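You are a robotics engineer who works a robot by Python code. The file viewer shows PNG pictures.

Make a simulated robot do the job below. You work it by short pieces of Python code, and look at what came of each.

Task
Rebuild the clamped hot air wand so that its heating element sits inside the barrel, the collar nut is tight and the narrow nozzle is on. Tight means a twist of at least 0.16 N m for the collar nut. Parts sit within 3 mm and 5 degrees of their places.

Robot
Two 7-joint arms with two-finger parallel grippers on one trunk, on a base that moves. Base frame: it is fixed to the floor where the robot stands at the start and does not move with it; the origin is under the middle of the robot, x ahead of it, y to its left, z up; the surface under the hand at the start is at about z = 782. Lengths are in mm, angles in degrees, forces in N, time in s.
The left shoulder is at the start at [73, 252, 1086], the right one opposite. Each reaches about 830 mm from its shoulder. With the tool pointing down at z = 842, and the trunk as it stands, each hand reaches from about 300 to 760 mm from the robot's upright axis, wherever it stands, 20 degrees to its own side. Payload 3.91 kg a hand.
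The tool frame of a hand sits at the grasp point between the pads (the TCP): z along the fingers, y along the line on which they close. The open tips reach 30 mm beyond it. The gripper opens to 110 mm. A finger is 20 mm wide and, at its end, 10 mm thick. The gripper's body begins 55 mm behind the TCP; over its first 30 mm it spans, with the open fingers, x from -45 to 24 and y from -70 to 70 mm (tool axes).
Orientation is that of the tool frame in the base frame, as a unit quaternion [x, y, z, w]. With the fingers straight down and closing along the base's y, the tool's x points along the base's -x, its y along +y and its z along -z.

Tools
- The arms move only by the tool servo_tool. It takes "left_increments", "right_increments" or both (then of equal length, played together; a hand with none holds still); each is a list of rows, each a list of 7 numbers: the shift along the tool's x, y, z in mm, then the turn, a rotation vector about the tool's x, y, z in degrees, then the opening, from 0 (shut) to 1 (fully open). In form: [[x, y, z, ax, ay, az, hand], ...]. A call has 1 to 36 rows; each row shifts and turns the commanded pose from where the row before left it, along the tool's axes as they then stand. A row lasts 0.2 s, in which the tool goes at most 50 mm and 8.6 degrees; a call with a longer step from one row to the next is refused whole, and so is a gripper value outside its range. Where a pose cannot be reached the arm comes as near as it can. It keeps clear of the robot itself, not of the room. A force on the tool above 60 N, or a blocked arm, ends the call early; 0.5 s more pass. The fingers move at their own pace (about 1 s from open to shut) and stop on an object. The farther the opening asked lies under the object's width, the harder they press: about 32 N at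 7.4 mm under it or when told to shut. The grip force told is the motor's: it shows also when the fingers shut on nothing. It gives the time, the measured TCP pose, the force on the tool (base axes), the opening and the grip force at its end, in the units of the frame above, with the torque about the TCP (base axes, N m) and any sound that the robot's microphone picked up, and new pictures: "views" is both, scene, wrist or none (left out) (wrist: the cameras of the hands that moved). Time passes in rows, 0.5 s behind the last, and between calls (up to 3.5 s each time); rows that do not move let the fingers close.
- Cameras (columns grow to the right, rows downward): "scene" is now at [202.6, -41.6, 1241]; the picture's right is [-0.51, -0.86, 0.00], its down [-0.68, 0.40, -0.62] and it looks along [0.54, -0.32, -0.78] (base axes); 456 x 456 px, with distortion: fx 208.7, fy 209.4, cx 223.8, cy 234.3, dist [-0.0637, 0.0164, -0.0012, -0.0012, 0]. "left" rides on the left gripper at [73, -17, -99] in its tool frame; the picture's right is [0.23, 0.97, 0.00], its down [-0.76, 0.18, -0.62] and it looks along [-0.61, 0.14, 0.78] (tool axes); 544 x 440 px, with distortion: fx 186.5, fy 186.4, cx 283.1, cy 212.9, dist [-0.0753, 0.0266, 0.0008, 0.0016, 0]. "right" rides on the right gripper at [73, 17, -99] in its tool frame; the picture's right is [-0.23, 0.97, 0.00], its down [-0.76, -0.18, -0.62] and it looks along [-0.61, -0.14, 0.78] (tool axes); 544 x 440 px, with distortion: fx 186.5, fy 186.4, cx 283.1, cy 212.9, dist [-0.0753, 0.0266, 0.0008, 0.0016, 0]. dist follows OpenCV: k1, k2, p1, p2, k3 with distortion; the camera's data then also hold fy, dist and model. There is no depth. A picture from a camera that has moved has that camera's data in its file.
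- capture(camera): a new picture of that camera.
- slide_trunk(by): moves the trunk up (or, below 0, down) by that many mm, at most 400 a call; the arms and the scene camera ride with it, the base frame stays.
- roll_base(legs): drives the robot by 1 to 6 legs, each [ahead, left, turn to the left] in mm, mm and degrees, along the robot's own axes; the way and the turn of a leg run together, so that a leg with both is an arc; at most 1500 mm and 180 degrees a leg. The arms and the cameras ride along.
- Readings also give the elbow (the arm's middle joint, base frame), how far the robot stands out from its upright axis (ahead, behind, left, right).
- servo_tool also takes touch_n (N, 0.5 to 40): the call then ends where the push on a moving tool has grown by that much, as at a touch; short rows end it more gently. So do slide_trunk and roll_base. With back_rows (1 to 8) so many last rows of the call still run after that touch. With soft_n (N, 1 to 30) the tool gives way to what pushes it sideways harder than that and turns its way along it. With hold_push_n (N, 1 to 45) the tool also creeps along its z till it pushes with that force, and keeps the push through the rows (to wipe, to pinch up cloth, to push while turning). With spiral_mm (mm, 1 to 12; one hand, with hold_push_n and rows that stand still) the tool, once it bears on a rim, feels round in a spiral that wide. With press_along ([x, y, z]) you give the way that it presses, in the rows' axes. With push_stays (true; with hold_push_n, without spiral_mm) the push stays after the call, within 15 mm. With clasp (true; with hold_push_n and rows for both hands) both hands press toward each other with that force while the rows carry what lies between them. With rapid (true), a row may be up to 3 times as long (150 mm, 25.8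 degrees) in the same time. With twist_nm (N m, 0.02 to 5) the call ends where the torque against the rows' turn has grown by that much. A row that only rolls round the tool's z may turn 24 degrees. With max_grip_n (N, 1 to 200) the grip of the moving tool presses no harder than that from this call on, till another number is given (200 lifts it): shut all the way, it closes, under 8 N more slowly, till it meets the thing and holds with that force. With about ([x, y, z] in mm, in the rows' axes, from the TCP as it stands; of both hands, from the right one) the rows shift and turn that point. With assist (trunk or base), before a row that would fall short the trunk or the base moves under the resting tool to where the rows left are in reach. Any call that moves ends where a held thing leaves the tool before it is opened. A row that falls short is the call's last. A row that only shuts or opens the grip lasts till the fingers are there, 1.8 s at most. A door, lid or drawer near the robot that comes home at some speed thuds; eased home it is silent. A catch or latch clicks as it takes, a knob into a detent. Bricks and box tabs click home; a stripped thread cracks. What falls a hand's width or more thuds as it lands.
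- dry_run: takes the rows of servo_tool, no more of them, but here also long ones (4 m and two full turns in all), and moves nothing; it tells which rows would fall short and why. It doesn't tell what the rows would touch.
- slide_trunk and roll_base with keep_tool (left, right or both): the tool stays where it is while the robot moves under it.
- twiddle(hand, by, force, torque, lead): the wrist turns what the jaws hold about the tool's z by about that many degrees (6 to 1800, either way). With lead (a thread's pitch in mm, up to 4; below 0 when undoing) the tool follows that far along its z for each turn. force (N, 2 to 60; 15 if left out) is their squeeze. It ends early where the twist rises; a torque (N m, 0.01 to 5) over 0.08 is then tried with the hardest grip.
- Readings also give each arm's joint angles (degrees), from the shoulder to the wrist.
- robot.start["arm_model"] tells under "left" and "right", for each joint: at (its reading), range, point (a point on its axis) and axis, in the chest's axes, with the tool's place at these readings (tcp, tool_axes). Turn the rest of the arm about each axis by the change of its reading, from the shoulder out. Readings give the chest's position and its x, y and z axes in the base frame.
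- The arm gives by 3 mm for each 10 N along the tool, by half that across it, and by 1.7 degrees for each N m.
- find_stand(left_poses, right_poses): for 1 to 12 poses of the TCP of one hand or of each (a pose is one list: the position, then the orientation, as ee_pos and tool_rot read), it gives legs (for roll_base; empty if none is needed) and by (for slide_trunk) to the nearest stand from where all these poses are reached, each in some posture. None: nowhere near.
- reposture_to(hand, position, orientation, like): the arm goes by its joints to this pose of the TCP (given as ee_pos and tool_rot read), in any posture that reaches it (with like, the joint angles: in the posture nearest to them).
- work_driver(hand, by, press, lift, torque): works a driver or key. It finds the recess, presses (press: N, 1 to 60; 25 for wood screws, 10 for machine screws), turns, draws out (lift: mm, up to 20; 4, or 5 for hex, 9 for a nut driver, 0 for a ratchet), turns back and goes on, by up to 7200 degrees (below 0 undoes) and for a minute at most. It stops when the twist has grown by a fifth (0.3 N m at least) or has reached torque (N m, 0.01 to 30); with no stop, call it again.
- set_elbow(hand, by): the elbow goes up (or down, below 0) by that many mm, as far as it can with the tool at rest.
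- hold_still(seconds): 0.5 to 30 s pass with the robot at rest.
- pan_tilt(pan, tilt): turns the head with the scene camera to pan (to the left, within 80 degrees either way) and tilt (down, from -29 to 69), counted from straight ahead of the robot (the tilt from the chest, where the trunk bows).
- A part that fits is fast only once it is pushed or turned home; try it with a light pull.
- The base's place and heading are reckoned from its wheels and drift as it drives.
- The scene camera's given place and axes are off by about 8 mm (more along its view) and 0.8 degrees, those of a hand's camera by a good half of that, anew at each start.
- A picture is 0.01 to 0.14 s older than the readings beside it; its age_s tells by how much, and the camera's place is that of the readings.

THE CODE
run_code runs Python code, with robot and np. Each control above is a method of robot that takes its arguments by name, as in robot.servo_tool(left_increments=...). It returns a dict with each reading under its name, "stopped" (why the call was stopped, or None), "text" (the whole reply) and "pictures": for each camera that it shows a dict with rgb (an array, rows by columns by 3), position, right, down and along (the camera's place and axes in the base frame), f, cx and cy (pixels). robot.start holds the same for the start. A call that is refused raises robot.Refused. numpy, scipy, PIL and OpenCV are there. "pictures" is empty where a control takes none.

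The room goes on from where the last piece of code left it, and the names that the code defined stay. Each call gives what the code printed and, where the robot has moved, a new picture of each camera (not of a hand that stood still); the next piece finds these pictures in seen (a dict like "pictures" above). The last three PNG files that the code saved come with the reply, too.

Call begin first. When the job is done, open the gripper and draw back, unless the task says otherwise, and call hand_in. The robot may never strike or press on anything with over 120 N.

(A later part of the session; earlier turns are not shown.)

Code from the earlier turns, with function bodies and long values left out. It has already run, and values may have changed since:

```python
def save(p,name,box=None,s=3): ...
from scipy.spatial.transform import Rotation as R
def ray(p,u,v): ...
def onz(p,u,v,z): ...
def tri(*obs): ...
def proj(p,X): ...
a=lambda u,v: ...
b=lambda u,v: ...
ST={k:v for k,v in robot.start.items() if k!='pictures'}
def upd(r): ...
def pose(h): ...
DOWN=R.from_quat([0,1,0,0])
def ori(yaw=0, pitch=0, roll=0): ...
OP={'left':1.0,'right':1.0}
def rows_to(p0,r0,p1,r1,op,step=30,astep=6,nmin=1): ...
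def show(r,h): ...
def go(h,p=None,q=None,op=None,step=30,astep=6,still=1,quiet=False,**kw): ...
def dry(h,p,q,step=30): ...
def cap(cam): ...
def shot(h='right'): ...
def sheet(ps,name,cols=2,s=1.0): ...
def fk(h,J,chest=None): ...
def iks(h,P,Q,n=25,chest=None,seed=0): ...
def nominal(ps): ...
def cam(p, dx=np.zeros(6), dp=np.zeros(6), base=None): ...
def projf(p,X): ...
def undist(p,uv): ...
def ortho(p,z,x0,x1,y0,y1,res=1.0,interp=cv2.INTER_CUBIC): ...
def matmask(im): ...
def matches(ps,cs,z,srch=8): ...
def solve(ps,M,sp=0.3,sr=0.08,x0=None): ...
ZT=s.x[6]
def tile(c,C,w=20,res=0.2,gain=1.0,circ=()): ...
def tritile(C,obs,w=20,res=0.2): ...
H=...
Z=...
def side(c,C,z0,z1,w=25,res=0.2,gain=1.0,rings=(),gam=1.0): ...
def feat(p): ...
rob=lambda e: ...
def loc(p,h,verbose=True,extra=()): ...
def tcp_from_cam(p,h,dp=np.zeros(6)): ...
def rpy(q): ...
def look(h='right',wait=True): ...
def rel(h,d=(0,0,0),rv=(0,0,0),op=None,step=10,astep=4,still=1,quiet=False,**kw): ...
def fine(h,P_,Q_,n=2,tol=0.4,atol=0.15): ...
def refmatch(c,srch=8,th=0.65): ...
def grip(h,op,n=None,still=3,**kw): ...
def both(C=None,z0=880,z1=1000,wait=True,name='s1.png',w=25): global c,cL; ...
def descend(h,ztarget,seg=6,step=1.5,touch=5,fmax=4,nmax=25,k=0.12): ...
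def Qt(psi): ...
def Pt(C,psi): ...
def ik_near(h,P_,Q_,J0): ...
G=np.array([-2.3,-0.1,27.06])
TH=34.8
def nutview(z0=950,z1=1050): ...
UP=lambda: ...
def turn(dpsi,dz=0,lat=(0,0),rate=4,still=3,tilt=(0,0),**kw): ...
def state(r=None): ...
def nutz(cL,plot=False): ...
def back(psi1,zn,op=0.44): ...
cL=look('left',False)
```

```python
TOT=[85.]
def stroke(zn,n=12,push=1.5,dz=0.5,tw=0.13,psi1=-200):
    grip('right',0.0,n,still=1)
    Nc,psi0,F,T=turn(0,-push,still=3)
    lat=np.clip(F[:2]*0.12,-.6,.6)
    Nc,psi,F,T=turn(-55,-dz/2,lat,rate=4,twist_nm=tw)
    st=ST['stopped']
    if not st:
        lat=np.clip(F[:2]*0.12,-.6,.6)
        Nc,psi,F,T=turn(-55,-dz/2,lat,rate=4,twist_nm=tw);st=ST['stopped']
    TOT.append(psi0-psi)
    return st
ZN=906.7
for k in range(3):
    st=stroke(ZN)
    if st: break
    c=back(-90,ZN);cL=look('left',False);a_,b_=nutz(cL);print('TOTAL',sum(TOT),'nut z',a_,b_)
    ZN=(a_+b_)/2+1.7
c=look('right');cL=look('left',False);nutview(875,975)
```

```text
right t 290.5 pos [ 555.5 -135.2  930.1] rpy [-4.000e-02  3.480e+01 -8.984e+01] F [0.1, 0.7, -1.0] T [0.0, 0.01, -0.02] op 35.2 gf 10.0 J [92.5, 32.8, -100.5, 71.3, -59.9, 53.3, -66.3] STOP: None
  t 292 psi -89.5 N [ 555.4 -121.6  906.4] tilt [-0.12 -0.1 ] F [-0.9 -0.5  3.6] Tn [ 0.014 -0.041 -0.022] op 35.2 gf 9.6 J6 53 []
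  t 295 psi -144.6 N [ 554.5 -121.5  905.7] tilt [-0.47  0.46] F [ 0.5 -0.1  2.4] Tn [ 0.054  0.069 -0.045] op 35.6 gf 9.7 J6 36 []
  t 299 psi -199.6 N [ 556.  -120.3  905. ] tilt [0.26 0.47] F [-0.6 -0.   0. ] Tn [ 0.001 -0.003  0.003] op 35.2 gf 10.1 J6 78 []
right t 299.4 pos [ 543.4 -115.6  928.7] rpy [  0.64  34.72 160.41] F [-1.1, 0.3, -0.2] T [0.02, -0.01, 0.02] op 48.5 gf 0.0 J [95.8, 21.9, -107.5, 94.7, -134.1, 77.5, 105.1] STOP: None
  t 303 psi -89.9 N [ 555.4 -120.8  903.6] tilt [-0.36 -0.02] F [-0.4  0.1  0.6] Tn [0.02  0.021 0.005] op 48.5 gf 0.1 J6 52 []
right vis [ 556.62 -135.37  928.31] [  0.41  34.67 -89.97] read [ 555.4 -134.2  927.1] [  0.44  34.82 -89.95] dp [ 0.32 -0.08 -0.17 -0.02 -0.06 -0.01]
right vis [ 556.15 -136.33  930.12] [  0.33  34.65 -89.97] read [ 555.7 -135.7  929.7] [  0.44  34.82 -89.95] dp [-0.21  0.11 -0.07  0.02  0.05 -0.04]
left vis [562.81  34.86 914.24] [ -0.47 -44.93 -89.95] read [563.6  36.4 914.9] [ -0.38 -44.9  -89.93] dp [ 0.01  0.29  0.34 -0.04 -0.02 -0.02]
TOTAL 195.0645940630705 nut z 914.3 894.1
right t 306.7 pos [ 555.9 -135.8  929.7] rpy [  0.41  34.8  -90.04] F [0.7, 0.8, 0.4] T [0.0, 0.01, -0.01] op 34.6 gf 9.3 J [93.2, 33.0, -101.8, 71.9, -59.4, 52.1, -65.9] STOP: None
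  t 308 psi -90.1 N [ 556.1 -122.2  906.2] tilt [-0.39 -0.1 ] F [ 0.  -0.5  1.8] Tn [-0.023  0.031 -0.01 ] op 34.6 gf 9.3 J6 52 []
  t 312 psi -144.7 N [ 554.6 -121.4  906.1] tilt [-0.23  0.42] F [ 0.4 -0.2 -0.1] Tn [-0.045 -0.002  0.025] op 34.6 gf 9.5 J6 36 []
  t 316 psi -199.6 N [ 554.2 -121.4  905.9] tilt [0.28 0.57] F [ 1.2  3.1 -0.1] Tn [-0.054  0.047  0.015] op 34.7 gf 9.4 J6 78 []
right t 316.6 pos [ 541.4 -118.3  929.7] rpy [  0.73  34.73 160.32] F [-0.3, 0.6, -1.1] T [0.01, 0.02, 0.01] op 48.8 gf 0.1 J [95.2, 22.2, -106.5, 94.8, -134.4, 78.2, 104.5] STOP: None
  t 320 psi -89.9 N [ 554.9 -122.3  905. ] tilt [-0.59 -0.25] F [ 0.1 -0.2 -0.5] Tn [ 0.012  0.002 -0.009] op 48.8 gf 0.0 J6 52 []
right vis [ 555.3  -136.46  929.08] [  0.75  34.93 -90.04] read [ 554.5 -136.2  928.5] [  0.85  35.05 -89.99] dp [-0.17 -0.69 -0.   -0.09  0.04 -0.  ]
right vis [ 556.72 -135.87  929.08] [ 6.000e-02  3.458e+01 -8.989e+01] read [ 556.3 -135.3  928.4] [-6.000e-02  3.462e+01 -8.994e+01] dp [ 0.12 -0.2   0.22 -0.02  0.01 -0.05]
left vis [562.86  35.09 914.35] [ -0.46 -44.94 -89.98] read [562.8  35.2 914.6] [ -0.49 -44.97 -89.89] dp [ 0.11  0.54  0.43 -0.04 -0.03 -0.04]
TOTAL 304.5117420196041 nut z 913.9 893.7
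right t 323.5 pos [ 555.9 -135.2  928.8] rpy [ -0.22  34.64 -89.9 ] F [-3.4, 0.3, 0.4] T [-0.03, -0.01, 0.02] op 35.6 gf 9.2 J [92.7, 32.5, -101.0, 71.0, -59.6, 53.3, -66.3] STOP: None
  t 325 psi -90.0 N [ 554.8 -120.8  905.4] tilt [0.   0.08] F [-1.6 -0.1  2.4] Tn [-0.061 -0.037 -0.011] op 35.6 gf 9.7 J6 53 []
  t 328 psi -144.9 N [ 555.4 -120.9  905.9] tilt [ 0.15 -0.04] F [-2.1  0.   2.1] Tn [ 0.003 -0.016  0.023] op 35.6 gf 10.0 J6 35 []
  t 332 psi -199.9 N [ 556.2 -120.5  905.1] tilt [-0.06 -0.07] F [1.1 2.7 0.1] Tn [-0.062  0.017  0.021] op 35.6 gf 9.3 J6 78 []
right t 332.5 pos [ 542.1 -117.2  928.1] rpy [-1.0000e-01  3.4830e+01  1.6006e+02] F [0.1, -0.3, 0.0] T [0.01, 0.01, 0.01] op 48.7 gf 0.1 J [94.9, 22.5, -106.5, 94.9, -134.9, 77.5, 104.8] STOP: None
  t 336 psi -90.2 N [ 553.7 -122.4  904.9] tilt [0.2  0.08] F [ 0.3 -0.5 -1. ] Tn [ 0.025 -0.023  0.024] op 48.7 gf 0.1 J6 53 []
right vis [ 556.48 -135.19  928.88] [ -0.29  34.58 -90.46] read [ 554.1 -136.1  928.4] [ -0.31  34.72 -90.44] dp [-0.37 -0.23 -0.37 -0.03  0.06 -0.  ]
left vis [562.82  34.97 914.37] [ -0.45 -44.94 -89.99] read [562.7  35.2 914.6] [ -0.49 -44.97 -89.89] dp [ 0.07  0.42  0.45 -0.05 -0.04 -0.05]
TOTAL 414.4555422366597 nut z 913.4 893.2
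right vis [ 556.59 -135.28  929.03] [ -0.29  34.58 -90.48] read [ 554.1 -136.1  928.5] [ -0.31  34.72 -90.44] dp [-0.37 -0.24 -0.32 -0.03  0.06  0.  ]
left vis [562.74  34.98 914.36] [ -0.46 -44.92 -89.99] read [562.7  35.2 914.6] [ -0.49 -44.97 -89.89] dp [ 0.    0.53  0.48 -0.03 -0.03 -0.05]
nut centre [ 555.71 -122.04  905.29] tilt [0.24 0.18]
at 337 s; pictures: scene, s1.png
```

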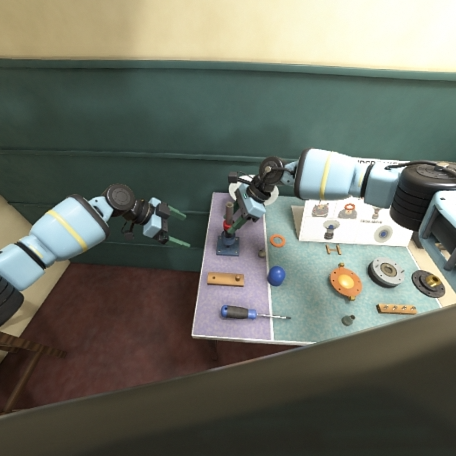

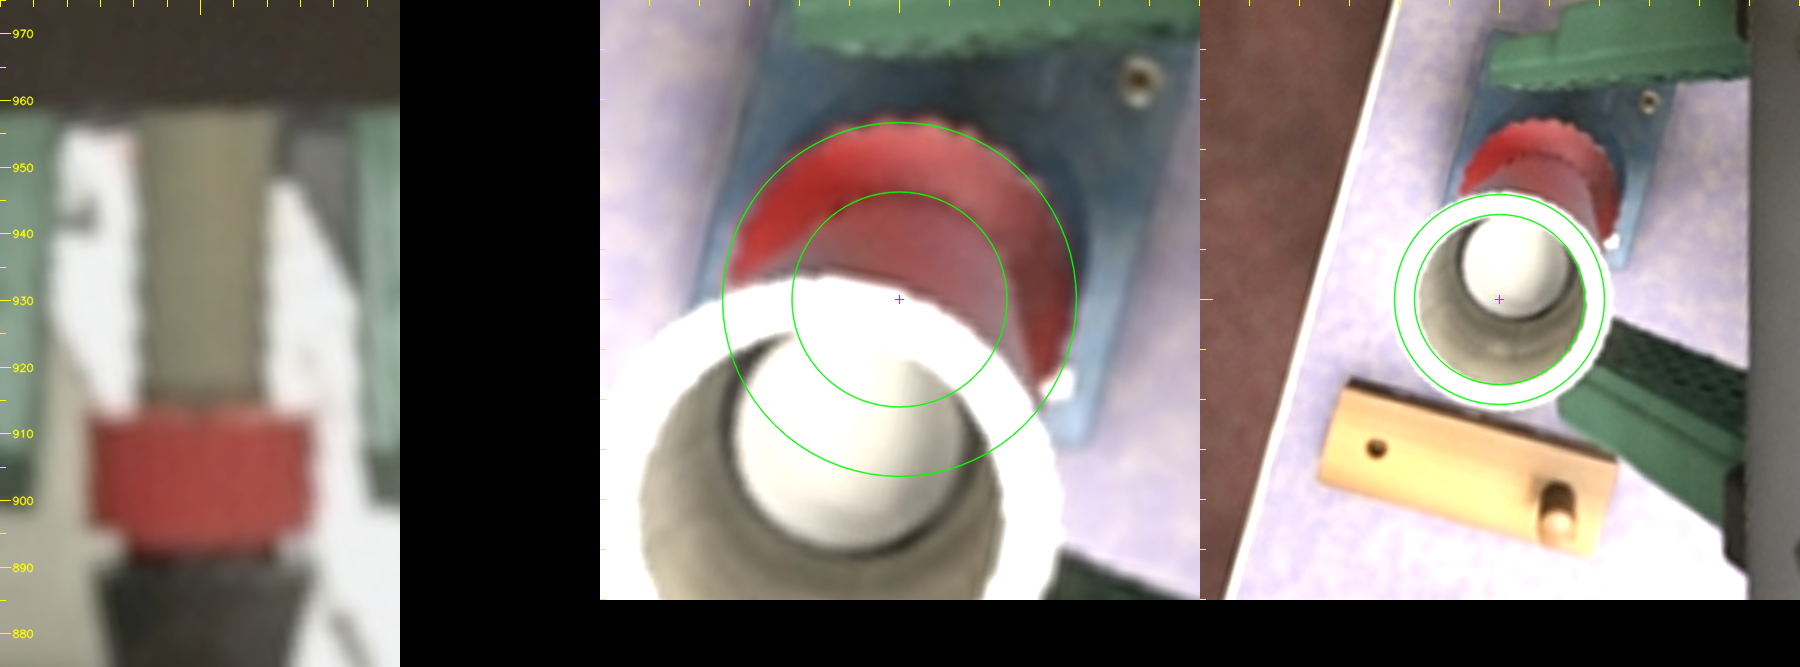

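```python
import io,contextlib
def quiet(f,*a,**k):
    with contextlib.redirect_stdout(io.StringIO()): return f(*a,**k)
for k in range(6):
    st=stroke(ZN,push=1.0)
    if st or abs(ST['right_wrist_torque'][2])>0.12: break
    c=quiet(back,-90,ZN-0.4);cL=quiet(look,'left',False);a_,b_=nutz(cL);print('TOTAL',sum(TOT),'nut z',a_,b_)
    ZN=(a_+b_)/2+1.7
c=look('right');cL=look('left',False);nutview(875,975)
```

```text
right t 339.2 pos [ 553.8 -136.1  928.4] rpy [ -0.37  34.62 -90.37] F [-0.2, 0.1, 0.8] T [0.0, 0.01, 0.03] op 35.4 gf 10.1 J [92.9, 32.6, -101.2, 71.2, -59.5, 52.9, -65.8] STOP: None
  t 340 psi -90.4 N [ 553.7 -122.7  904.9] tilt [0.38 0.06] F [-2.7  0.9  4.1] Tn [-0.055 -0.014 -0.036] op 35.4 gf 9.5 J6 53 []
  t 344 psi -145.2 N [ 556.5 -121.2  905.1] tilt [-0.11 -0.31] F [-1.6  1.5  2.2] Tn [-0.003  0.017 -0.02 ] op 35.4 gf 9.6 J6 34 []
  t 348 psi -200.2 N [ 554.3 -120.9  905.2] tilt [-0.32 -0.09] F [1.  2.7 2.3] Tn [-0.093  0.052  0.021] op 35.6 gf 10.1 J6 77 []
TOTAL 524.2999442065664 nut z 912.9 892.8
right t 355.1 pos [ 555.  -135.6  928.4] rpy [  0.35  34.9  -89.98] F [-0.6, -0.1, -0.3] T [0.01, -0.02, -0.07] op 34.8 gf 9.7 J [92.5, 33.2, -100.5, 71.9, -60.2, 52.6, -65.8] STOP: None
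  t 356 psi -90.1 N [ 555.1 -122.   904.9] tilt [-0.18  0.16] F [-0.6 -1.5  2.8] Tn [-0.013 -0.044 -0.028] op 34.8 gf 9.4 J6 53 []
  t 360 psi -145.0 N [ 555.1 -121.4  904.5] tilt [-0.08 -0.03] F [-0.3 -0.3  1.8] Tn [-0.017  0.002 -0.009] op 34.7 gf 9.5 J6 35 []
  t 364 psi -199.9 N [ 555.4 -120.5  904.3] tilt [-0.02  0.15] F [1.3 2.1 2.8] Tn [-0.057  0.006 -0.013] op 34.7 gf 9.5 J6 77 []
TOTAL 634.0612955729208 nut z 912.6 892.3
right t 370.5 pos [ 555.4 -135.6  927.2] rpy [ -0.12  35.08 -90.38] F [-0.3, 0.9, -0.8] T [0.02, 0.03, -0.04] op 35.3 gf 9.6 J [92.5, 32.9, -100.7, 71.4, -59.7, 52.8, -66.0] STOP: None
  t 372 psi -90.3 N [ 555.4 -122.   903.7] tilt [ 0.15 -0.17] F [-2.3  1.3  4.1] Tn [ 0.034 -0.024  0.009] op 35.3 gf 9.6 J6 53 []
  t 376 psi -145.1 N [ 554.7 -120.8  903.7] tilt [-0.39 -0.28] F [ 0.5 -0.   2.3] Tn [ 0.012  0.057 -0.006] op 35.3 gf 9.2 J6 35 []
  t 380 psi -199.9 N [ 556.3 -121.8  902.9] tilt [-0.61  0.36] F [1.7 1.7 2.3] Tn [-0.048  0.09   0.01 ] op 35.3 gf 9.1 J6 78 []
TOTAL 743.6500050453865 nut z 912.2 891.9
right t 387.9 pos [ 555.5 -135.6  927.1] rpy [-9.000e-02  3.464e+01 -9.003e+01] F [0.0, 0.4, 0.1] T [0.0, -0.03, -0.02] op 35.2 gf 9.9 J [92.7, 32.8, -100.8, 71.6, -60.1, 52.8, -65.9] STOP: None
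  t 389 psi -90.0 N [ 555.4 -122.   903.6] tilt [-0.08  0.  ] F [-0.3 -0.3  2.6] Tn [-0.048 -0.088 -0.024] op 35.2 gf 9.5 J6 53 []
  t 393 psi -145.0 N [ 554.4 -121.9  902.8] tilt [-0.24  0.11] F [ 1.3 -0.1  3.2] Tn [0.018 0.085 0.041] op 35.2 gf 9.1 J6 35 []
  t 397 psi -199.6 N [ 555.4 -120.5  902.7] tilt [0.12 0.3 ] F [-0.3 -0.1  0.2] Tn [0.022 0.005 0.012] op 35.1 gf 10.3 J6 78 []
TOTAL 853.2303844635265 nut z 911.6 891.4
right t 405.0 pos [ 554.5 -136.4  924.9] rpy [  0.    34.72 -90.  ] F [0.5, -0.4, 0.1] T [0.0, 0.0, -0.01] op 34.9 gf 10.4 J [92.8, 32.8, -101.6, 71.3, -59.2, 52.5, -66.6] STOP: None
  t 406 psi -89.9 N [ 554.5 -122.9  901.4] tilt [-0.02 -0.1 ] F [-0.1 -0.   2.6] Tn [-0.035  0.027  0.018] op 34.9 gf 9.2 J6 53 []
  t 410 psi -144.9 N [ 553.6 -122.   901.8] tilt [-0.09 -0.12] F [-2.3  0.3  0.1] Tn [-0.017 -0.043  0.009] op 34.9 gf 9.0 J6 35 []
  t 414 psi -200.2 N [ 553.3 -120.6  902.3] tilt [ 0.06 -0.05] F [-1.1  4.4  0.4] Tn [-0.113  0.049  0.028] op 34.9 gf 9.4 J6 78 []
TOTAL 963.4822069026496 nut z 911.0 890.8
right t 422.4 pos [ 556.7 -136.5  925.4] rpy [  0.25  34.72 -89.75] F [0.1, -0.2, 0.4] T [0.0, -0.03, 0.0] op 35.3 gf 9.5 J [92.3, 32.7, -101.1, 71.1, -59.7, 52.6, -66.6] STOP: None
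  t 424 psi -89.7 N [ 556.7 -122.9  901.9] tilt [-0.28  0.  ] F [-0.3 -0.2  2.6] Tn [-0.031 -0.007 -0.014] op 35.3 gf 9.9 J6 52 []
  t 427 psi -144.6 N [ 555.2 -121.4  902.2] tilt [-0.15  0.05] F [-2.   1.   3.2] Tn [-0.069 -0.062  0.003] op 35.3 gf 9.8 J6 34 []
  t 431 psi -199.5 N [ 554.7 -120.9  901.5] tilt [-0.11  0.46] F [-1.6  2.5  2.6] Tn [-0.106  0.026  0.036] op 35.3 gf 9.1 J6 77 []
TOTAL 1073.304109169896 nut z 910.9 890.5
right vis [ 556.54 -136.18  926.  ] [  0.2   34.68 -89.74] read [ 555.4 -135.7  925.8] [  0.15  34.64 -89.78] dp [ 0.09  0.48  0.17  0.07 -0.    0.02]
left vis [562.83  35.11 914.35] [ -0.43 -44.93 -90.  ] read [561.5  34.8 914.7] [ -0.48 -44.82 -89.89] dp [ 0.07  0.56  0.44 -0.04 -0.04 -0.04]
nut centre [ 556.13 -122.53  902.38] tilt [-0.15  0.13]
at 437 s; pictures: scene, s1.png
```

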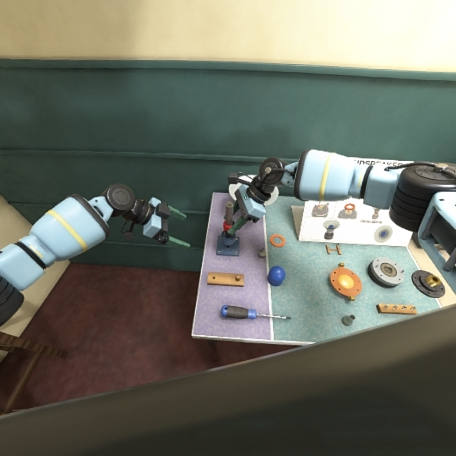

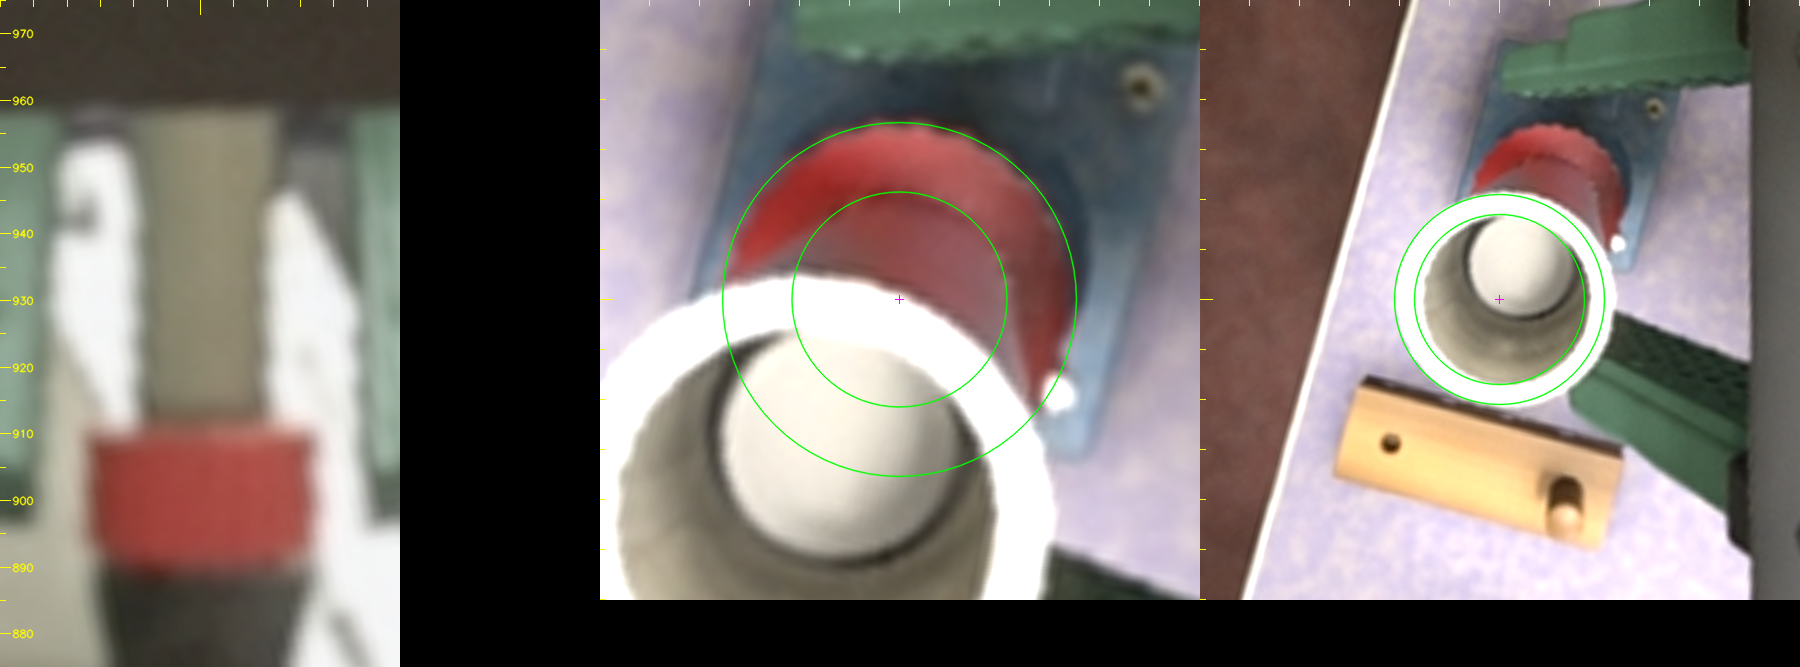

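```python
for k in range(7):
    st=stroke(ZN,push=1.0)
    if st or abs(ST['right_wrist_torque'][2])>0.12: break
    c=quiet(back,-90,ZN-0.4);cL=quiet(look,'left',False);a_,b_=nutz(cL);print('TOTAL',sum(TOT),'nut z',a_,b_)
    ZN=(a_+b_)/2+1.7
c=look('right');cL=look('left',False);nutview(875,975);state()
```

```text
right t 438.9 pos [ 555.1 -135.7  925.8] rpy [ 6.000e-02  3.456e+01 -8.981e+01] F [-0.5, -0.3, -0.1] T [-0.02, -0.03, 0.02] op 35.4 gf 9.9 J [92.4, 32.6, -100.9, 71.0, -59.8, 52.9, -66.6] STOP: None
  t 440 psi -89.7 N [ 554.9 -122.2  902.2] tilt [-0.02  0.16] F [-0.2  0.1  2.3] Tn [-0.074  0.035 -0.013] op 35.4 gf 9.8 J6 53 []
  t 444 psi -144.8 N [ 554.6 -122.2  901.1] tilt [-0.23 -0.04] F [ 0.4 -0.1  2.3] Tn [-0.007  0.036  0.024] op 35.4 gf 9.8 J6 34 []
  t 448 psi -199.7 N [ 554.5 -121.5  900.8] tilt [-0.02  0.18] F [-0.2 -0.2  0. ] Tn [0.006 0.016 0.034] op 35.3 gf 9.4 J6 77 []
TOTAL 1183.381079799894 nut z 910.0 889.9
right t 455.5 pos [ 554.9 -134.7  925.1] rpy [-1.000e-02  3.482e+01 -8.975e+01] F [-3.2, 0.0, 0.5] T [-0.04, 0.03, -0.02] op 34.7 gf 9.7 J [91.9, 32.5, -100.6, 70.6, -59.8, 53.0, -66.8] STOP: None
  t 457 psi -89.7 N [ 554.8 -121.2  901.6] tilt [-0.07 -0.1 ] F [-2.7  1.1  2.3] Tn [-0.008 -0.054 -0.027] op 34.7 gf 9.9 J6 53 []
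  t 461 psi -145.1 N [ 554.  -122.   900.5] tilt [ 0.03 -0.03] F [-3.9  2.7  0.4] Tn [-0.106 -0.098  0.05 ] op 34.9 gf 9.7 J6 34 []
  t 464 psi -200.4 N [ 555.6 -121.4  900.9] tilt [-0.02 -0.29] F [-2.1  2.7  0.3] Tn [-0.142  0.064  0.055] op 34.9 gf 9.1 J6 77 []
TOTAL 1294.0577561958157 nut z 909.6 889.5
right t 472.6 pos [ 555.8 -134.8  924.3] rpy [ -0.31  34.46 -90.18] F [-3.9, 0.3, 0.0] T [0.0, 0.01, 0.0] op 35.5 gf 10.0 J [92.2, 32.2, -101.1, 70.4, -59.6, 53.0, -66.4] STOP: None
  t 474 psi -90.0 N [ 555.5 -121.4  900.7] tilt [0.28 0.42] F [-3.4 -0.3  2.1] Tn [-0.041 -0.062 -0.006] op 35.5 gf 9.5 J6 53 []
  t 477 psi -144.8 N [ 554.7 -120.8  901.4] tilt [-0.  -0.4] F [-2.5 -1.3  3.8] Tn [-0.06   0.003 -0.006] op 35.5 gf 10.0 J6 34 []
  t 480 psi -200.4 N [ 555.  -122.   900.7] tilt [-0.11 -0.16] F [-0.6 -0.6  3.1] Tn [-0.023  0.026  0.06 ] op 35.5 gf 9.1 J6 78 []
TOTAL 1404.396080511404 nut z 909.3 889.0
right t 488.2 pos [ 555.6 -136.1  923.5] rpy [  0.15  34.64 -89.78] F [-2.9, 0.4, -0.1] T [0.04, -0.04, -0.01] op 35.1 gf 9.4 J [91.8, 32.4, -100.6, 70.6, -59.9, 53.0, -66.9] STOP: None
  t 489 psi -89.5 N [ 555.4 -122.6  899.9] tilt [-0.07  0.16] F [-3.1  0.3  2.5] Tn [-0.011 -0.094 -0.032] op 35.1 gf 9.8 J6 53 []
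  t 492 psi -118.0 N [ 554.8 -123.4  898.5] tilt [-0.02  0.1 ] F [-0.6  1.2  0. ] Tn [ 0.002 -0.004 -0.005] op 34.6 gf 9.4 J6 28 ['stopped in row 8 (right hand): the torque grew by the amount asked; the commanded pose is now the measured one']
right vis [ 549.3  -135.35  923.29] [ 2.0000e-02  3.4710e+01 -1.1815e+02] read [ 548.5 -135.4  922.1] [   0.14   34.81 -118.01] dp [ 0.19 -0.01  0.03 -0.   -0.02  0.01]
left vis [562.93  35.07 914.52] [ -0.42 -44.94 -90.01] read [561.6  34.9 914.9] [ -0.55 -44.87 -89.95] dp [ 0.08  0.52  0.4  -0.05 -0.03 -0.05]
nut centre [ 555.37 -123.4   899.39] tilt [-0.01  0.07]
  t 492 psi -118.0 N [ 554.8 -123.4  898.6] tilt [-0.11  0.04] F [-0.3  0.6 -0. ] Tn [0.027 0.023 0.013] op 34.6 gf 9.6 J6 28 []
at 492 s; pictures: scene, right, s1.png
```

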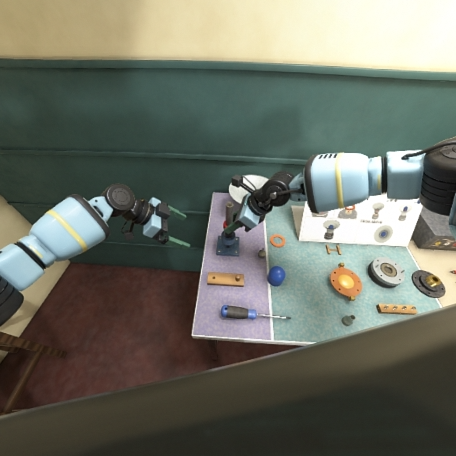

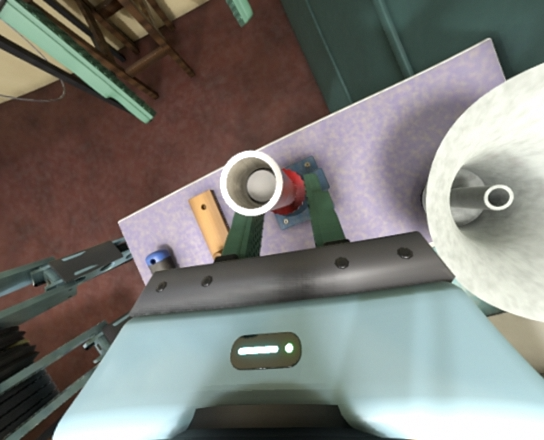

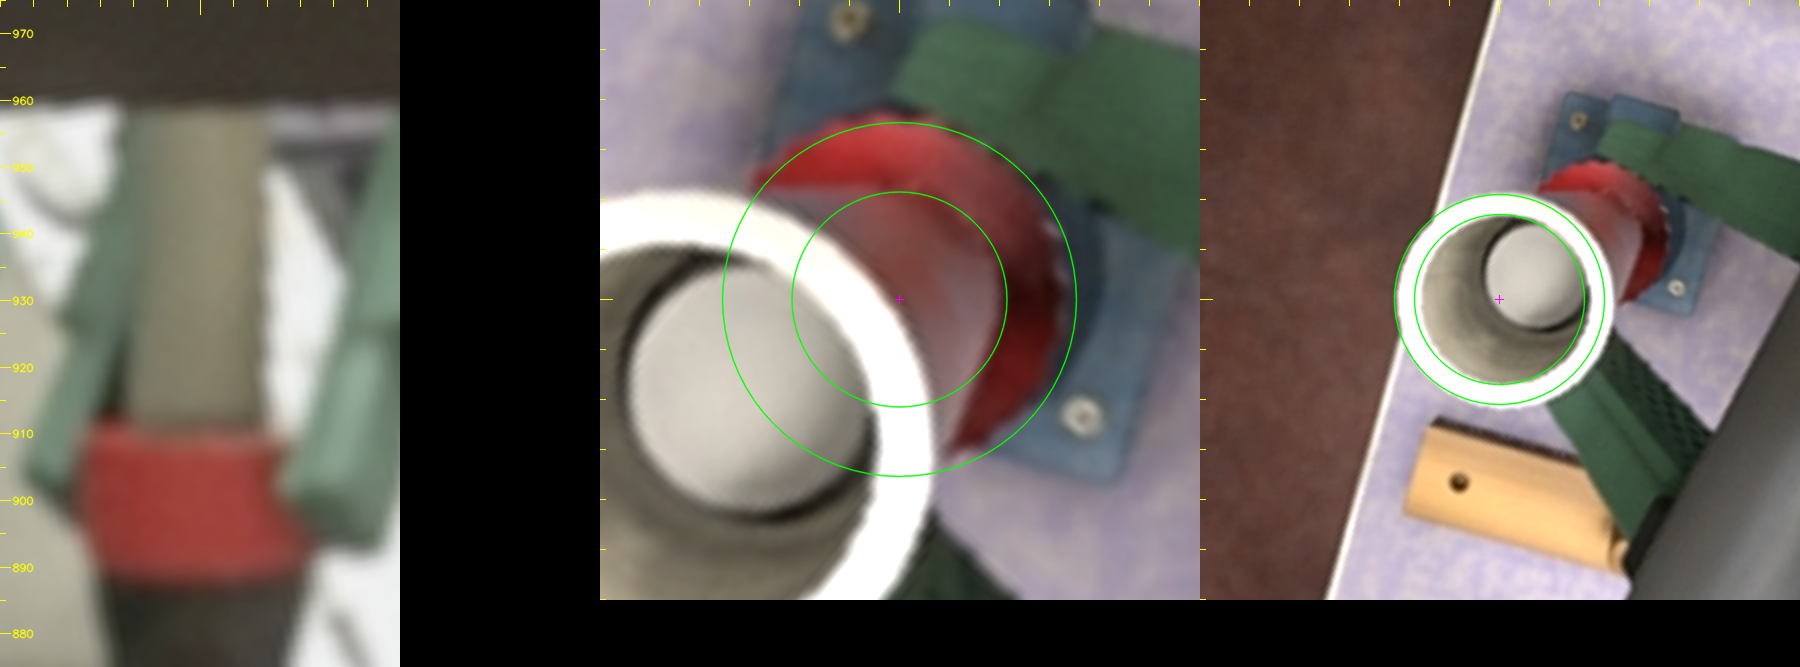

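```python
def meas(n=4):
    Ts=[];Fs=[]
    for i in range(n):
        upd(robot.hold_still(seconds=0.5));Nc,psi,F,T=quiet(state);Ts.append(T);Fs.append(F)
    T=np.mean(Ts,0);print('   psi %.2f'%psi,'N',Nc.round(1),'F',np.mean(Fs,0).round(1),'T',T.round(3),'op',ST['right_opening'],ST['right_gripper_force']);return psi,T[2]
grip('right',0.0,20,still=2)
meas()
for k in range(12):
    quiet(turn,-1.0,0,rate=0.34,still=2)
    ex=[l for l in ST['text'].split('\n') if not l.startswith(('clock','left','right','trunk','robot x','stands','chest','head'))]
    if ex: print(ex)
    psi,tz=meas(3)
    if tz>0.25: break
```

```text
right t 493.1 pos [ 548.5 -135.4  922.1] rpy [   0.14   34.81 -118.01] F [-0.1, -0.2, -1.1] T [-0.01, -0.03, 0.0] op 34.5 gf 18.7 J [102.9, 35.7, -118.6, 88.3, -77.3, 27.6, -18.3] STOP: None
   psi -118.01 N [ 554.8 -123.4  898.6] F [-0.2  0.1  0.1] T [-0.011 -0.002  0.002] op 34.5 18.6
   psi -118.61 N [ 554.9 -123.4  898.6] F [ 1.2 -0.5  0. ] T [0.014 0.039 0.154] op 34.5 18.8
   psi -119.67 N [ 554.8 -123.4  898.6] F [-0.2 -0.8  3.2] T [-0.028  0.044  0.164] op 34.5 18.7
   psi -120.35 N [ 554.7 -121.8  899.3] F [ 1.3 -0.9 -0.1] T [0.003 0.034 0.179] op 34.5 18.7
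   psi -121.74 N [ 554.7 -121.6  899.3] F [ 1.8 -1.   2.8] T [0.072 0.182 0.121] op 34.5 19.0
   psi -122.91 N [ 554.8 -121.6  899.2] F [ 1.9 -1.1  2.9] T [0.032 0.1   0.16 ] op 34.5 18.4
   psi -123.59 N [ 554.8 -121.7  899.3] F [-1.9 -0.2  0.1] T [ 0.    -0.038  0.196] op 34.5 18.3
   psi -124.85 N [ 555.1 -122.7  898.6] F [-2.4 -0.4 -0.2] T [ 0.017 -0.014  0.003] op 34.5 18.5
   psi -125.47 N [ 555.2 -122.7  898.6] F [-2.2 -0.2 -0.1] T [-0.01  -0.022  0.217] op 34.5 18.9
   psi -126.67 N [ 555.1 -122.7  898.5] F [-1.9 -0.3 -0.2] T [ 0.026 -0.026  0.215] op 34.5 18.4
   psi -127.21 N [ 555.1 -122.7  898.5] F [-1.6 -0.4  2.3] T [-0.04  -0.052  0.216] op 34.5 18.3
   psi -128.31 N [ 554.4 -122.7  898.7] F [-3.   0.2  0.6] T [-0.027 -0.056  0.233] op 34.5 18.7
   psi -129.30 N [ 554.3 -122.7  898.6] F [-3.3  0.1  0.7] T [ 0.023 -0.045  0.218] op 34.5 18.5
at 527 s; pictures: scene, right
```

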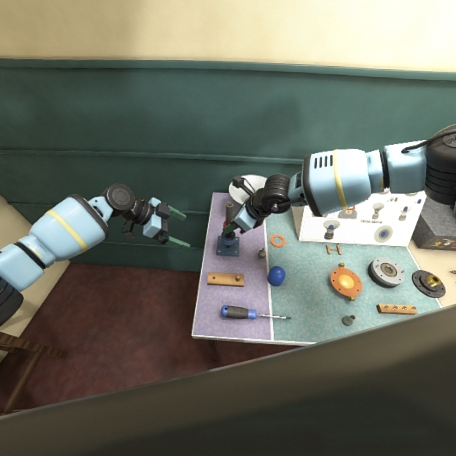

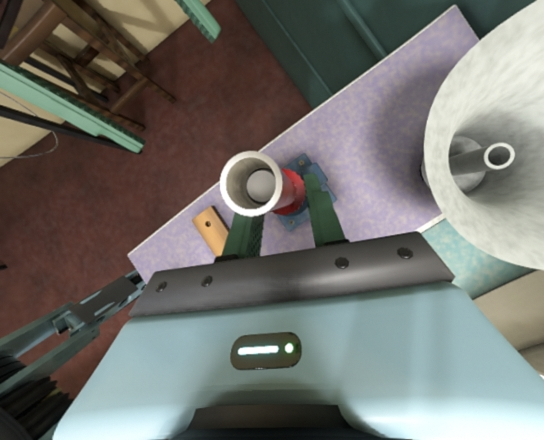

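```python
for k in range(3):
    quiet(turn,-1.0,0,(-0.1,0),rate=0.34,still=2)
    ex=[l for l in ST['text'].split('\n') if not l.startswith(('clock','left','right','trunk','robot x','stands','chest','head'))]
    if ex: print(ex)
    psi,tz=meas(5)
    if tz>0.26: break
```

```text
psi -130.25 N [ 554.4 -122.6  898.6] F [-1.6 -0.3  2.7] T [-0.036 -0.049  0.246] op 34.5 19.0
   psi -131.19 N [ 555.1 -123.1  899.6] F [-2.9  0.2  0.6] T [0.053 0.006 0.21 ] op 34.5 18.6
   psi -132.17 N [ 555.1 -123.1  899.7] F [-1.8 -0.1  0. ] T [-0.008 -0.005  0.228] op 34.5 19.0
at 538 s; pictures: scene
```

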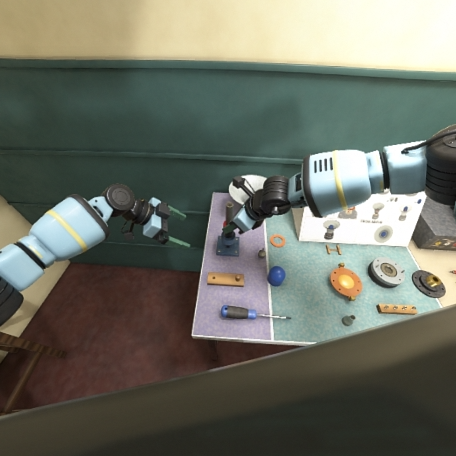

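```python
turn(-1.5,0,(-0.1,0),rate=0.3,still=2)
psi,tz=meas(6)
grip('right',0.48)
c=look('right');cL=look('left',False);print(nutz(cL))
```

```text
t 539 psi -134.1 N [ 555.2 -123.2  899.6] tilt [-0.02  0.18] F [-4.2 -1.1 -0.4] Tn [ 0.04  -0.082  0.3  ] op 34.5 gf 18.6 J6 25 []
   psi -134.20 N [ 555.1 -123.1  899.6] F [-3.8 -0.5  0. ] T [ 0.057 -0.019  0.226] op 34.5 19.1
right t 543.3 pos [ 547.5 -132.5  922.9] rpy [   0.41   34.6  -133.99] F [0.8, -0.2, 0.0] T [-0.03, -0.01, 0.03] op 52.3 gf 0.1 J [106.9, 34.0, -124.2, 94.9, -108.4, 25.4, 28.9] STOP: None
right vis [ 547.68 -133.24  922.94] [   0.38   34.67 -134.2 ] read [ 547.5 -132.6  922.9] [   0.41   34.6  -133.99] dp [ 0.68  0.37 -0.05  0.08 -0.1  -0.02]
left vis [563.34  34.71 915.14] [ -0.65 -44.78 -89.87] read [561.5  34.8 914.7] [ -0.55 -44.87 -89.95] dp [-0.42  0.62 -0.72  0.09  0.07 -0.08]
(np.float64(909.5), np.float64(889.2))
at 544 s; pictures: scene, right
```

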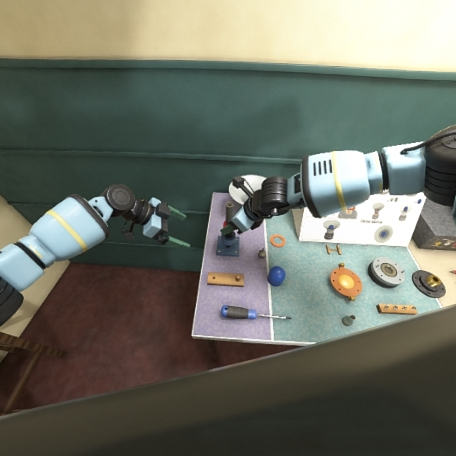

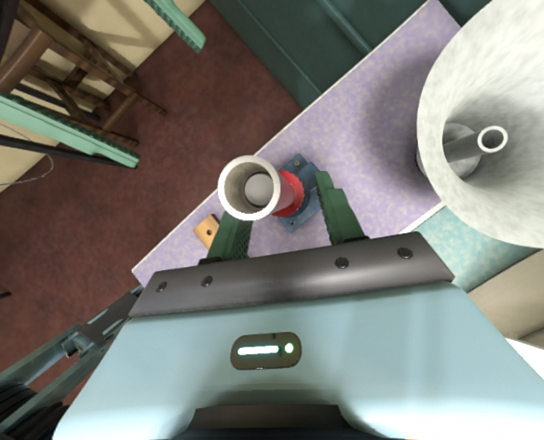

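```python
rel('right',[0,0,60],step=6,touch_n=6)
rel('right',[0,0,75],step=15)
go('right',[500,-200,1075],ori(-90,15))
go('right',[480,-225,1070],ori(-30,0))
go('right',[Z[0],Z[1],1040],ori(20),op=0.42)
go('right',[Z[0],Z[1],900],ori(20),step=15,touch_n=8)
c=fine('right',[Z[0],Z[1],870],ori(20),n=1)
cL=look('left',False)
sheet([side(cL,H,870,970,30,.15,gam=.7),side(c,Z,765,835,25,.1,rings=[(12.7,781.6),(12.7,795),(2.5,821.8)]),side(cL,Z,770,840,25,.1)],'s1.png',3)
```

```text
right t 547.4 pos [ 544.9 -132.5  982.7] rpy [   0.36   34.58 -134.17] F [0.3, -0.5, -0.5] T [-0.01, -0.01, -0.01] op 52.3 gf 0.1 J [113.5, 36.3, -122.6, 99.4, -101.1, 30.1, 25.2] STOP: None
right t 548.8 pos [ 544.7 -131.6 1056.7] rpy [   0.36   34.58 -134.17] F [0.0, 0.2, -1.2] T [0.0, -0.04, 0.0] op 52.3 gf 0.1 J [120.7, 38.5, -119.2, 101.8, -91.1, 36.9, 19.5] STOP: None
right t 551.2 pos [ 501.2 -201.  1074.9] rpy [  0.13  15.19 -89.66] F [-0.4, 0.4, 1.0] T [0.0, 0.03, 0.01] op 52.3 gf 0.0 J [121.1, 42.4, -112.9, 94.6, -66.3, 67.9, -45.1] STOP: None
right t 554.0 pos [ 480.5 -224.5 1069.3] rpy [ -0.39   0.13 -30.27] F [0.6, -0.2, 0.1] T [-0.01, -0.02, 0.0] op 52.3 gf 0.0 J [121.5, 41.1, -113.1, 99.2, -77.1, 78.3, -95.9] STOP: None
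right t 556.2 pos [ 500.  -230.7 1039.1] rpy [-0.04 -0.23 20.04] F [0.2, 0.0, -0.1] T [-0.01, 0.01, 0.02] op 46.4 gf 0.0 J [116.0, 40.6, -110.8, 94.8, -80.8, 77.1, -148.8] STOP: None
right t 562.3 pos [ 499.6 -230.3  901.6] rpy [ 0.09 -0.13 20.04] F [-0.1, 0.5, -0.7] T [0.04, 0.0, -0.02] op 46.4 gf 0.1 J [102.4, 36.9, -115.6, 89.0, -89.8, 64.1, -147.8] STOP: None
right vis [ 498.75 -229.79  902.19] [ 0.05 -0.23 19.96] read [ 499.6 -230.4  901.6] [ 0.21 -0.15 20.04] dp [-0.19 -0.31 -0.4   0.02  0.09  0.04]
right vis [ 500.96 -231.77  869.87] [ 0.04 -0.14 19.95] read [ 501.4 -230.6  869.7] [ 1.100e-01 -2.000e-02  2.004e+01] dp [ 0.57  0.16  0.89 -0.03 -0.04 -0.02]
left vis [563.32  34.89 915.18] [ -0.63 -44.78 -89.87] read [563.5  35.7 915.1] [ -0.55 -44.87 -89.95] dp [-0.58  0.59 -0.67  0.09  0.07 -0.08]
at 565 s; pictures: scene, right, s1.png
```

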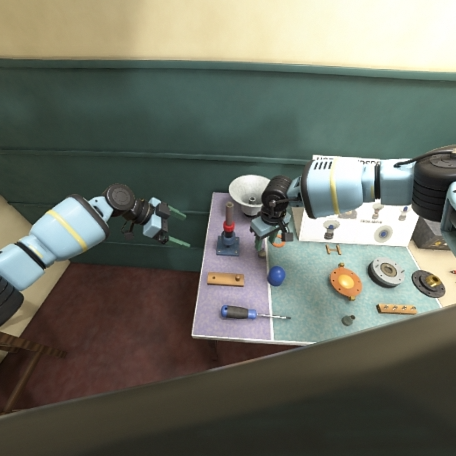

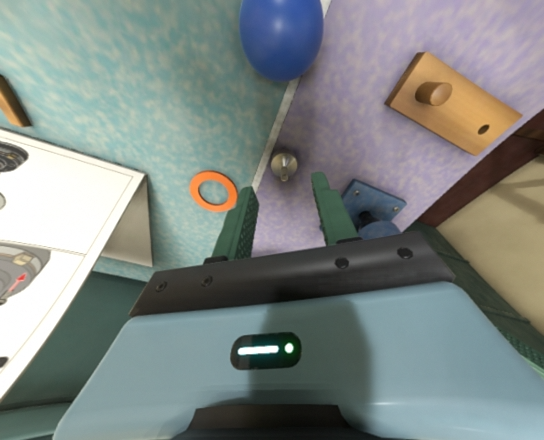

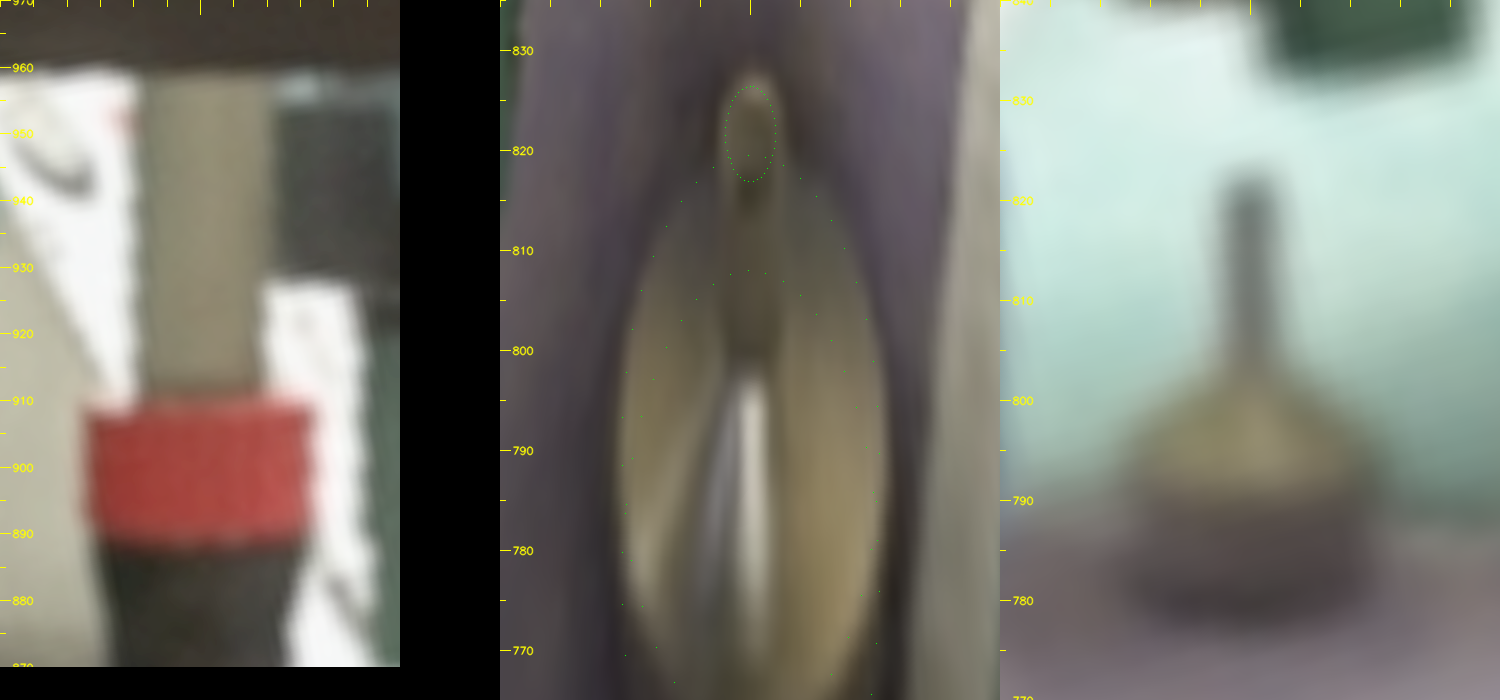

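```python
rel('right',[0,0,-45],step=6,touch_n=5)
c=fine('right',[Z[0],Z[1],822],ori(20),n=1,atol=0.35)
r=rel('right',[Z[0]-c['P'][0],Z[1]-c['P'][1],813.2-c['P'][2]],step=1,touch_n=3)
c=look('right');cL=look('left',False)
sheet([tile(c,[Z[0],Z[1],793.5],30,.12,circ=(12.9,),gain=1.4),side(cL,Z,770,840,30,.12)],'s1.png',2)
```

```text
right t 566.7 pos [ 499.5 -229.   824.5] rpy [ 1.100e-01 -2.000e-02  2.004e+01] F [-0.9, -0.1, 0.2] T [0.01, -0.01, 0.01] op 46.4 gf 0.0 J [94.5, 32.6, -117.8, 80.4, -92.0, 57.0, -149.9] STOP: None
right vis [ 500.24 -230.34  825.68] [ 0.03 -0.11 19.96] read [ 499.5 -229.   824.5] [ 1.100e-01 -2.000e-02  2.004e+01] dp [ 0.19 -0.07  0.34 -0.01 -0.01 -0.01]
right vis [ 500.66 -232.27  821.91] [ 0.03 -0.04 19.95] read [ 501.1 -232.4  821.5] [ 0.09 -0.13 20.04] dp [-0.77 -0.45  0.27 -0.06  0.05  0.01]
right t 570.5 pos [ 500.2 -230.2  812.9] rpy [ 1.100e-01 -2.000e-02  2.004e+01] F [0.2, 0.4, -0.2] T [-0.01, 0.01, -0.01] op 46.4 gf 0.1 J [93.0, 31.9, -117.9, 78.7, -92.4, 56.0, -150.4] STOP: None
right vis [ 500.1  -230.8   812.92] [ 0.02 -0.14 19.94] read [ 500.2 -230.3  812.9] [ 1.100e-01 -2.000e-02  2.004e+01] dp [ 0.   -0.12  0.15 -0.    0.02  0.01]
left vis [563.21  34.71 915.19] [ -0.64 -44.77 -89.86] read [563.4  35.6 915.1] [ -0.55 -44.87 -89.95] dp [-0.59  0.51 -0.65  0.1   0.07 -0.07]
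at 571 s; pictures: scene, right, s1.png
```

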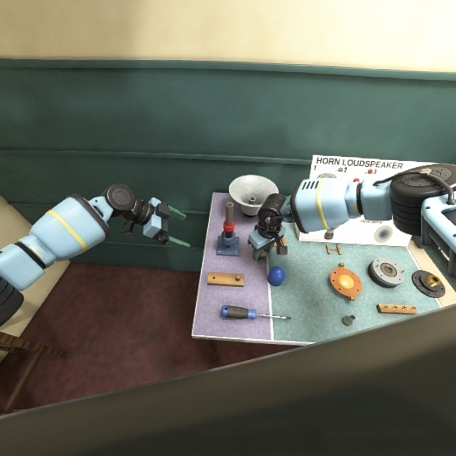

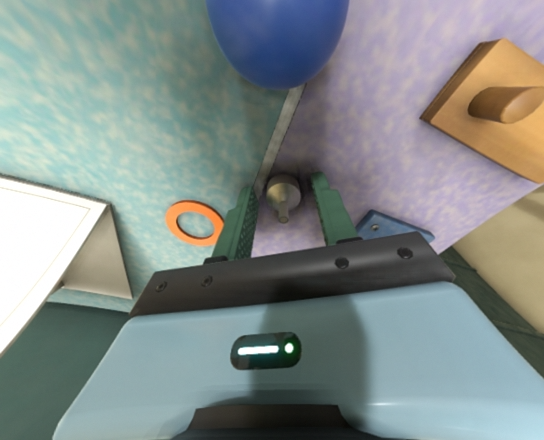

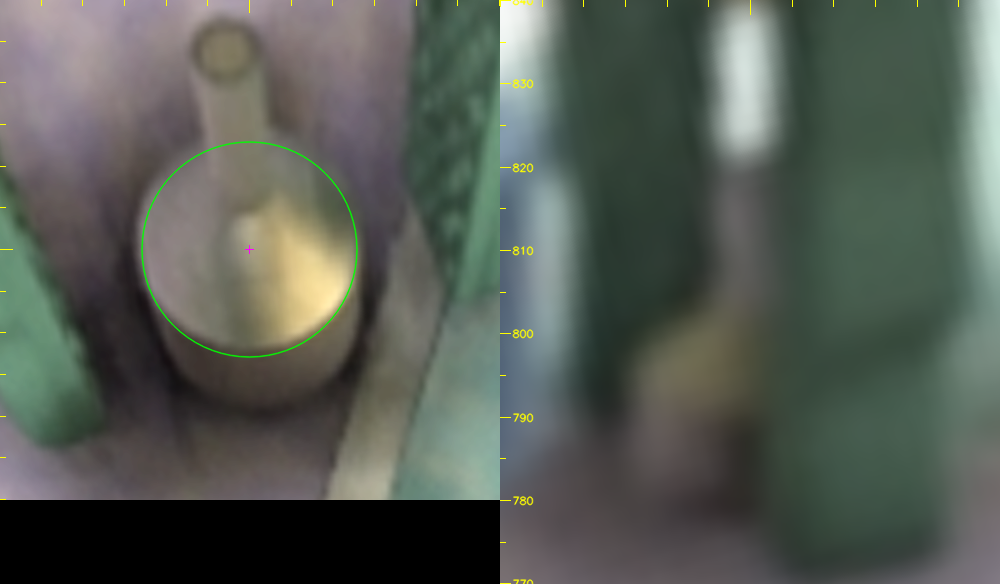

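```python
grip('right',0.30,20,still=1)
grip('right',0.0,22)
cG=look('right');gZ=cG['Q'].inv().apply(np.array([Z[0],Z[1],ZT])-cG['P']);print(gZ)
rel('right',[0,0,25],step=5,touch_n=8)
c=look('right');Zc=c['P']+c['Q'].apply(gZ)
t1=tile(c,Zc+[0,0,13],30,.12,circ=(12.9,),gain=1.4)
rel('right',[0,0,220],step=20)
go('left',[560,30,1000],ori(-90,-45),step=20)
go('right',[H[0],H[1],1055],ori(0),step=20,astep=4)
go('right',[H[0],H[1],1032],ori(0),step=8)
c=fine('right',[H[0],H[1],1028],ori(0),n=1)
cL=look('left',False)
sheet([t1,side(cL,H,960,1060,30,.15,gam=.7),side(c,H,950,1050,30,.15,gam=.7)],'s1.png',3)
```

```text
right t 571.8 pos [ 500.2 -230.4  812.9] rpy [ 1.100e-01 -2.000e-02  2.004e+01] F [-0.8, -0.5, -0.8] T [-0.06, -0.01, 0.0] op 34.6 gf 0.1 J [93.0, 31.9, -117.9, 78.7, -92.4, 56.0, -150.4] STOP: None
right t 573.2 pos [ 500.2 -230.4  812.8] rpy [ 1.100e-01 -2.000e-02  2.004e+01] F [0.0, -0.3, -0.6] T [0.03, 0.04, -0.02] op 25.2 gf 18.8 J [93.0, 31.9, -117.9, 78.7, -92.4, 56.0, -150.4] STOP: None
right vis [ 500.06 -230.83  812.86] [ 0.03 -0.14 19.96] read [ 500.2 -230.4  812.8] [ 1.100e-01 -2.000e-02  2.004e+01] dp [-0.04 -0.17  0.09 -0.    0.02  0.03]
[-0.03217839 -0.38854716 31.21344868]
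right t 575.1 pos [ 500.7 -230.2  837.9] rpy [ 1.100e-01 -2.000e-02  2.004e+01] F [0.1, 0.5, 0.0] T [0.01, 0.02, -0.02] op 25.2 gf 18.7 J [95.8, 33.5, -117.3, 82.0, -91.9, 58.3, -149.5] STOP: None
right vis [ 500.42 -231.18  838.34] [ 0.04 -0.18 19.95] read [ 500.8 -230.   837.6] [ 1.100e-01 -2.000e-02  2.004e+01] dp [ 0.86  0.25  0.41 -0.01 -0.05  0.06]
right t 578.5 pos [ 503.1 -229.  1056.6] rpy [-0.03  0.47 19.92] F [1.1, -0.5, -0.9] T [0.01, -0.03, -0.01] op 25.2 gf 19.0 J [118.0, 39.8, -110.8, 93.8, -78.7, 79.1, -149.3] STOP: None
left t 579.9 pos [559.4  29.3 999.5] rpy [  0.34 -44.9  -90.4 ] F [-0.3, -0.6, 0.1] T [0.02, 0.02, -0.03] op 110.2 gf 0.1 J [82.8, 24.1, -74.1, 71.9, 105.2, -61.0, -54.2] STOP: None
right t 581.7 pos [ 554.8 -122.5 1055.8] rpy [ 0.11 -0.34  0.11] F [-0.6, -0.1, 0.1] T [0.01, 0.01, 0.0] op 25.2 gf 19.3 J [114.6, 20.0, -108.9, 74.2, -75.1, 78.9, -129.2] STOP: None
right t 582.7 pos [ 556.6 -122.8 1031.9] rpy [0.   0.23 0.23] F [0.0, -0.1, -0.4] T [0.04, 0.01, 0.02] op 25.2 gf 19.6 J [112.2, 19.5, -109.5, 73.0, -76.1, 77.4, -129.7] STOP: None
right vis [ 556.03 -122.44 1032.09] [0.2  0.29 0.1 ] read [ 556.5 -122.9 1031.9] [0.   0.23 0.11] dp [-0.08 -0.19 -0.59  0.07  0.03 -0.06]
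right vis [ 555.85 -122.16 1027.64] [ 0.02 -0.2  -0.42] read [ 556.4 -120.9 1026.5] [ 0.   -0.23 -0.34] dp [-0.04 -1.04  0.39 -0.09 -0.02 -0.  ]
left vis [559.58  30.14 999.15] [  0.32 -44.91 -90.49] read [559.4  29.2 999.4] [  0.34 -44.9  -90.4 ] dp [ 0.16  1.07 -0.27  0.09 -0.03 -0.05]
at 584 s; pictures: scene, right, left, s1.png
```

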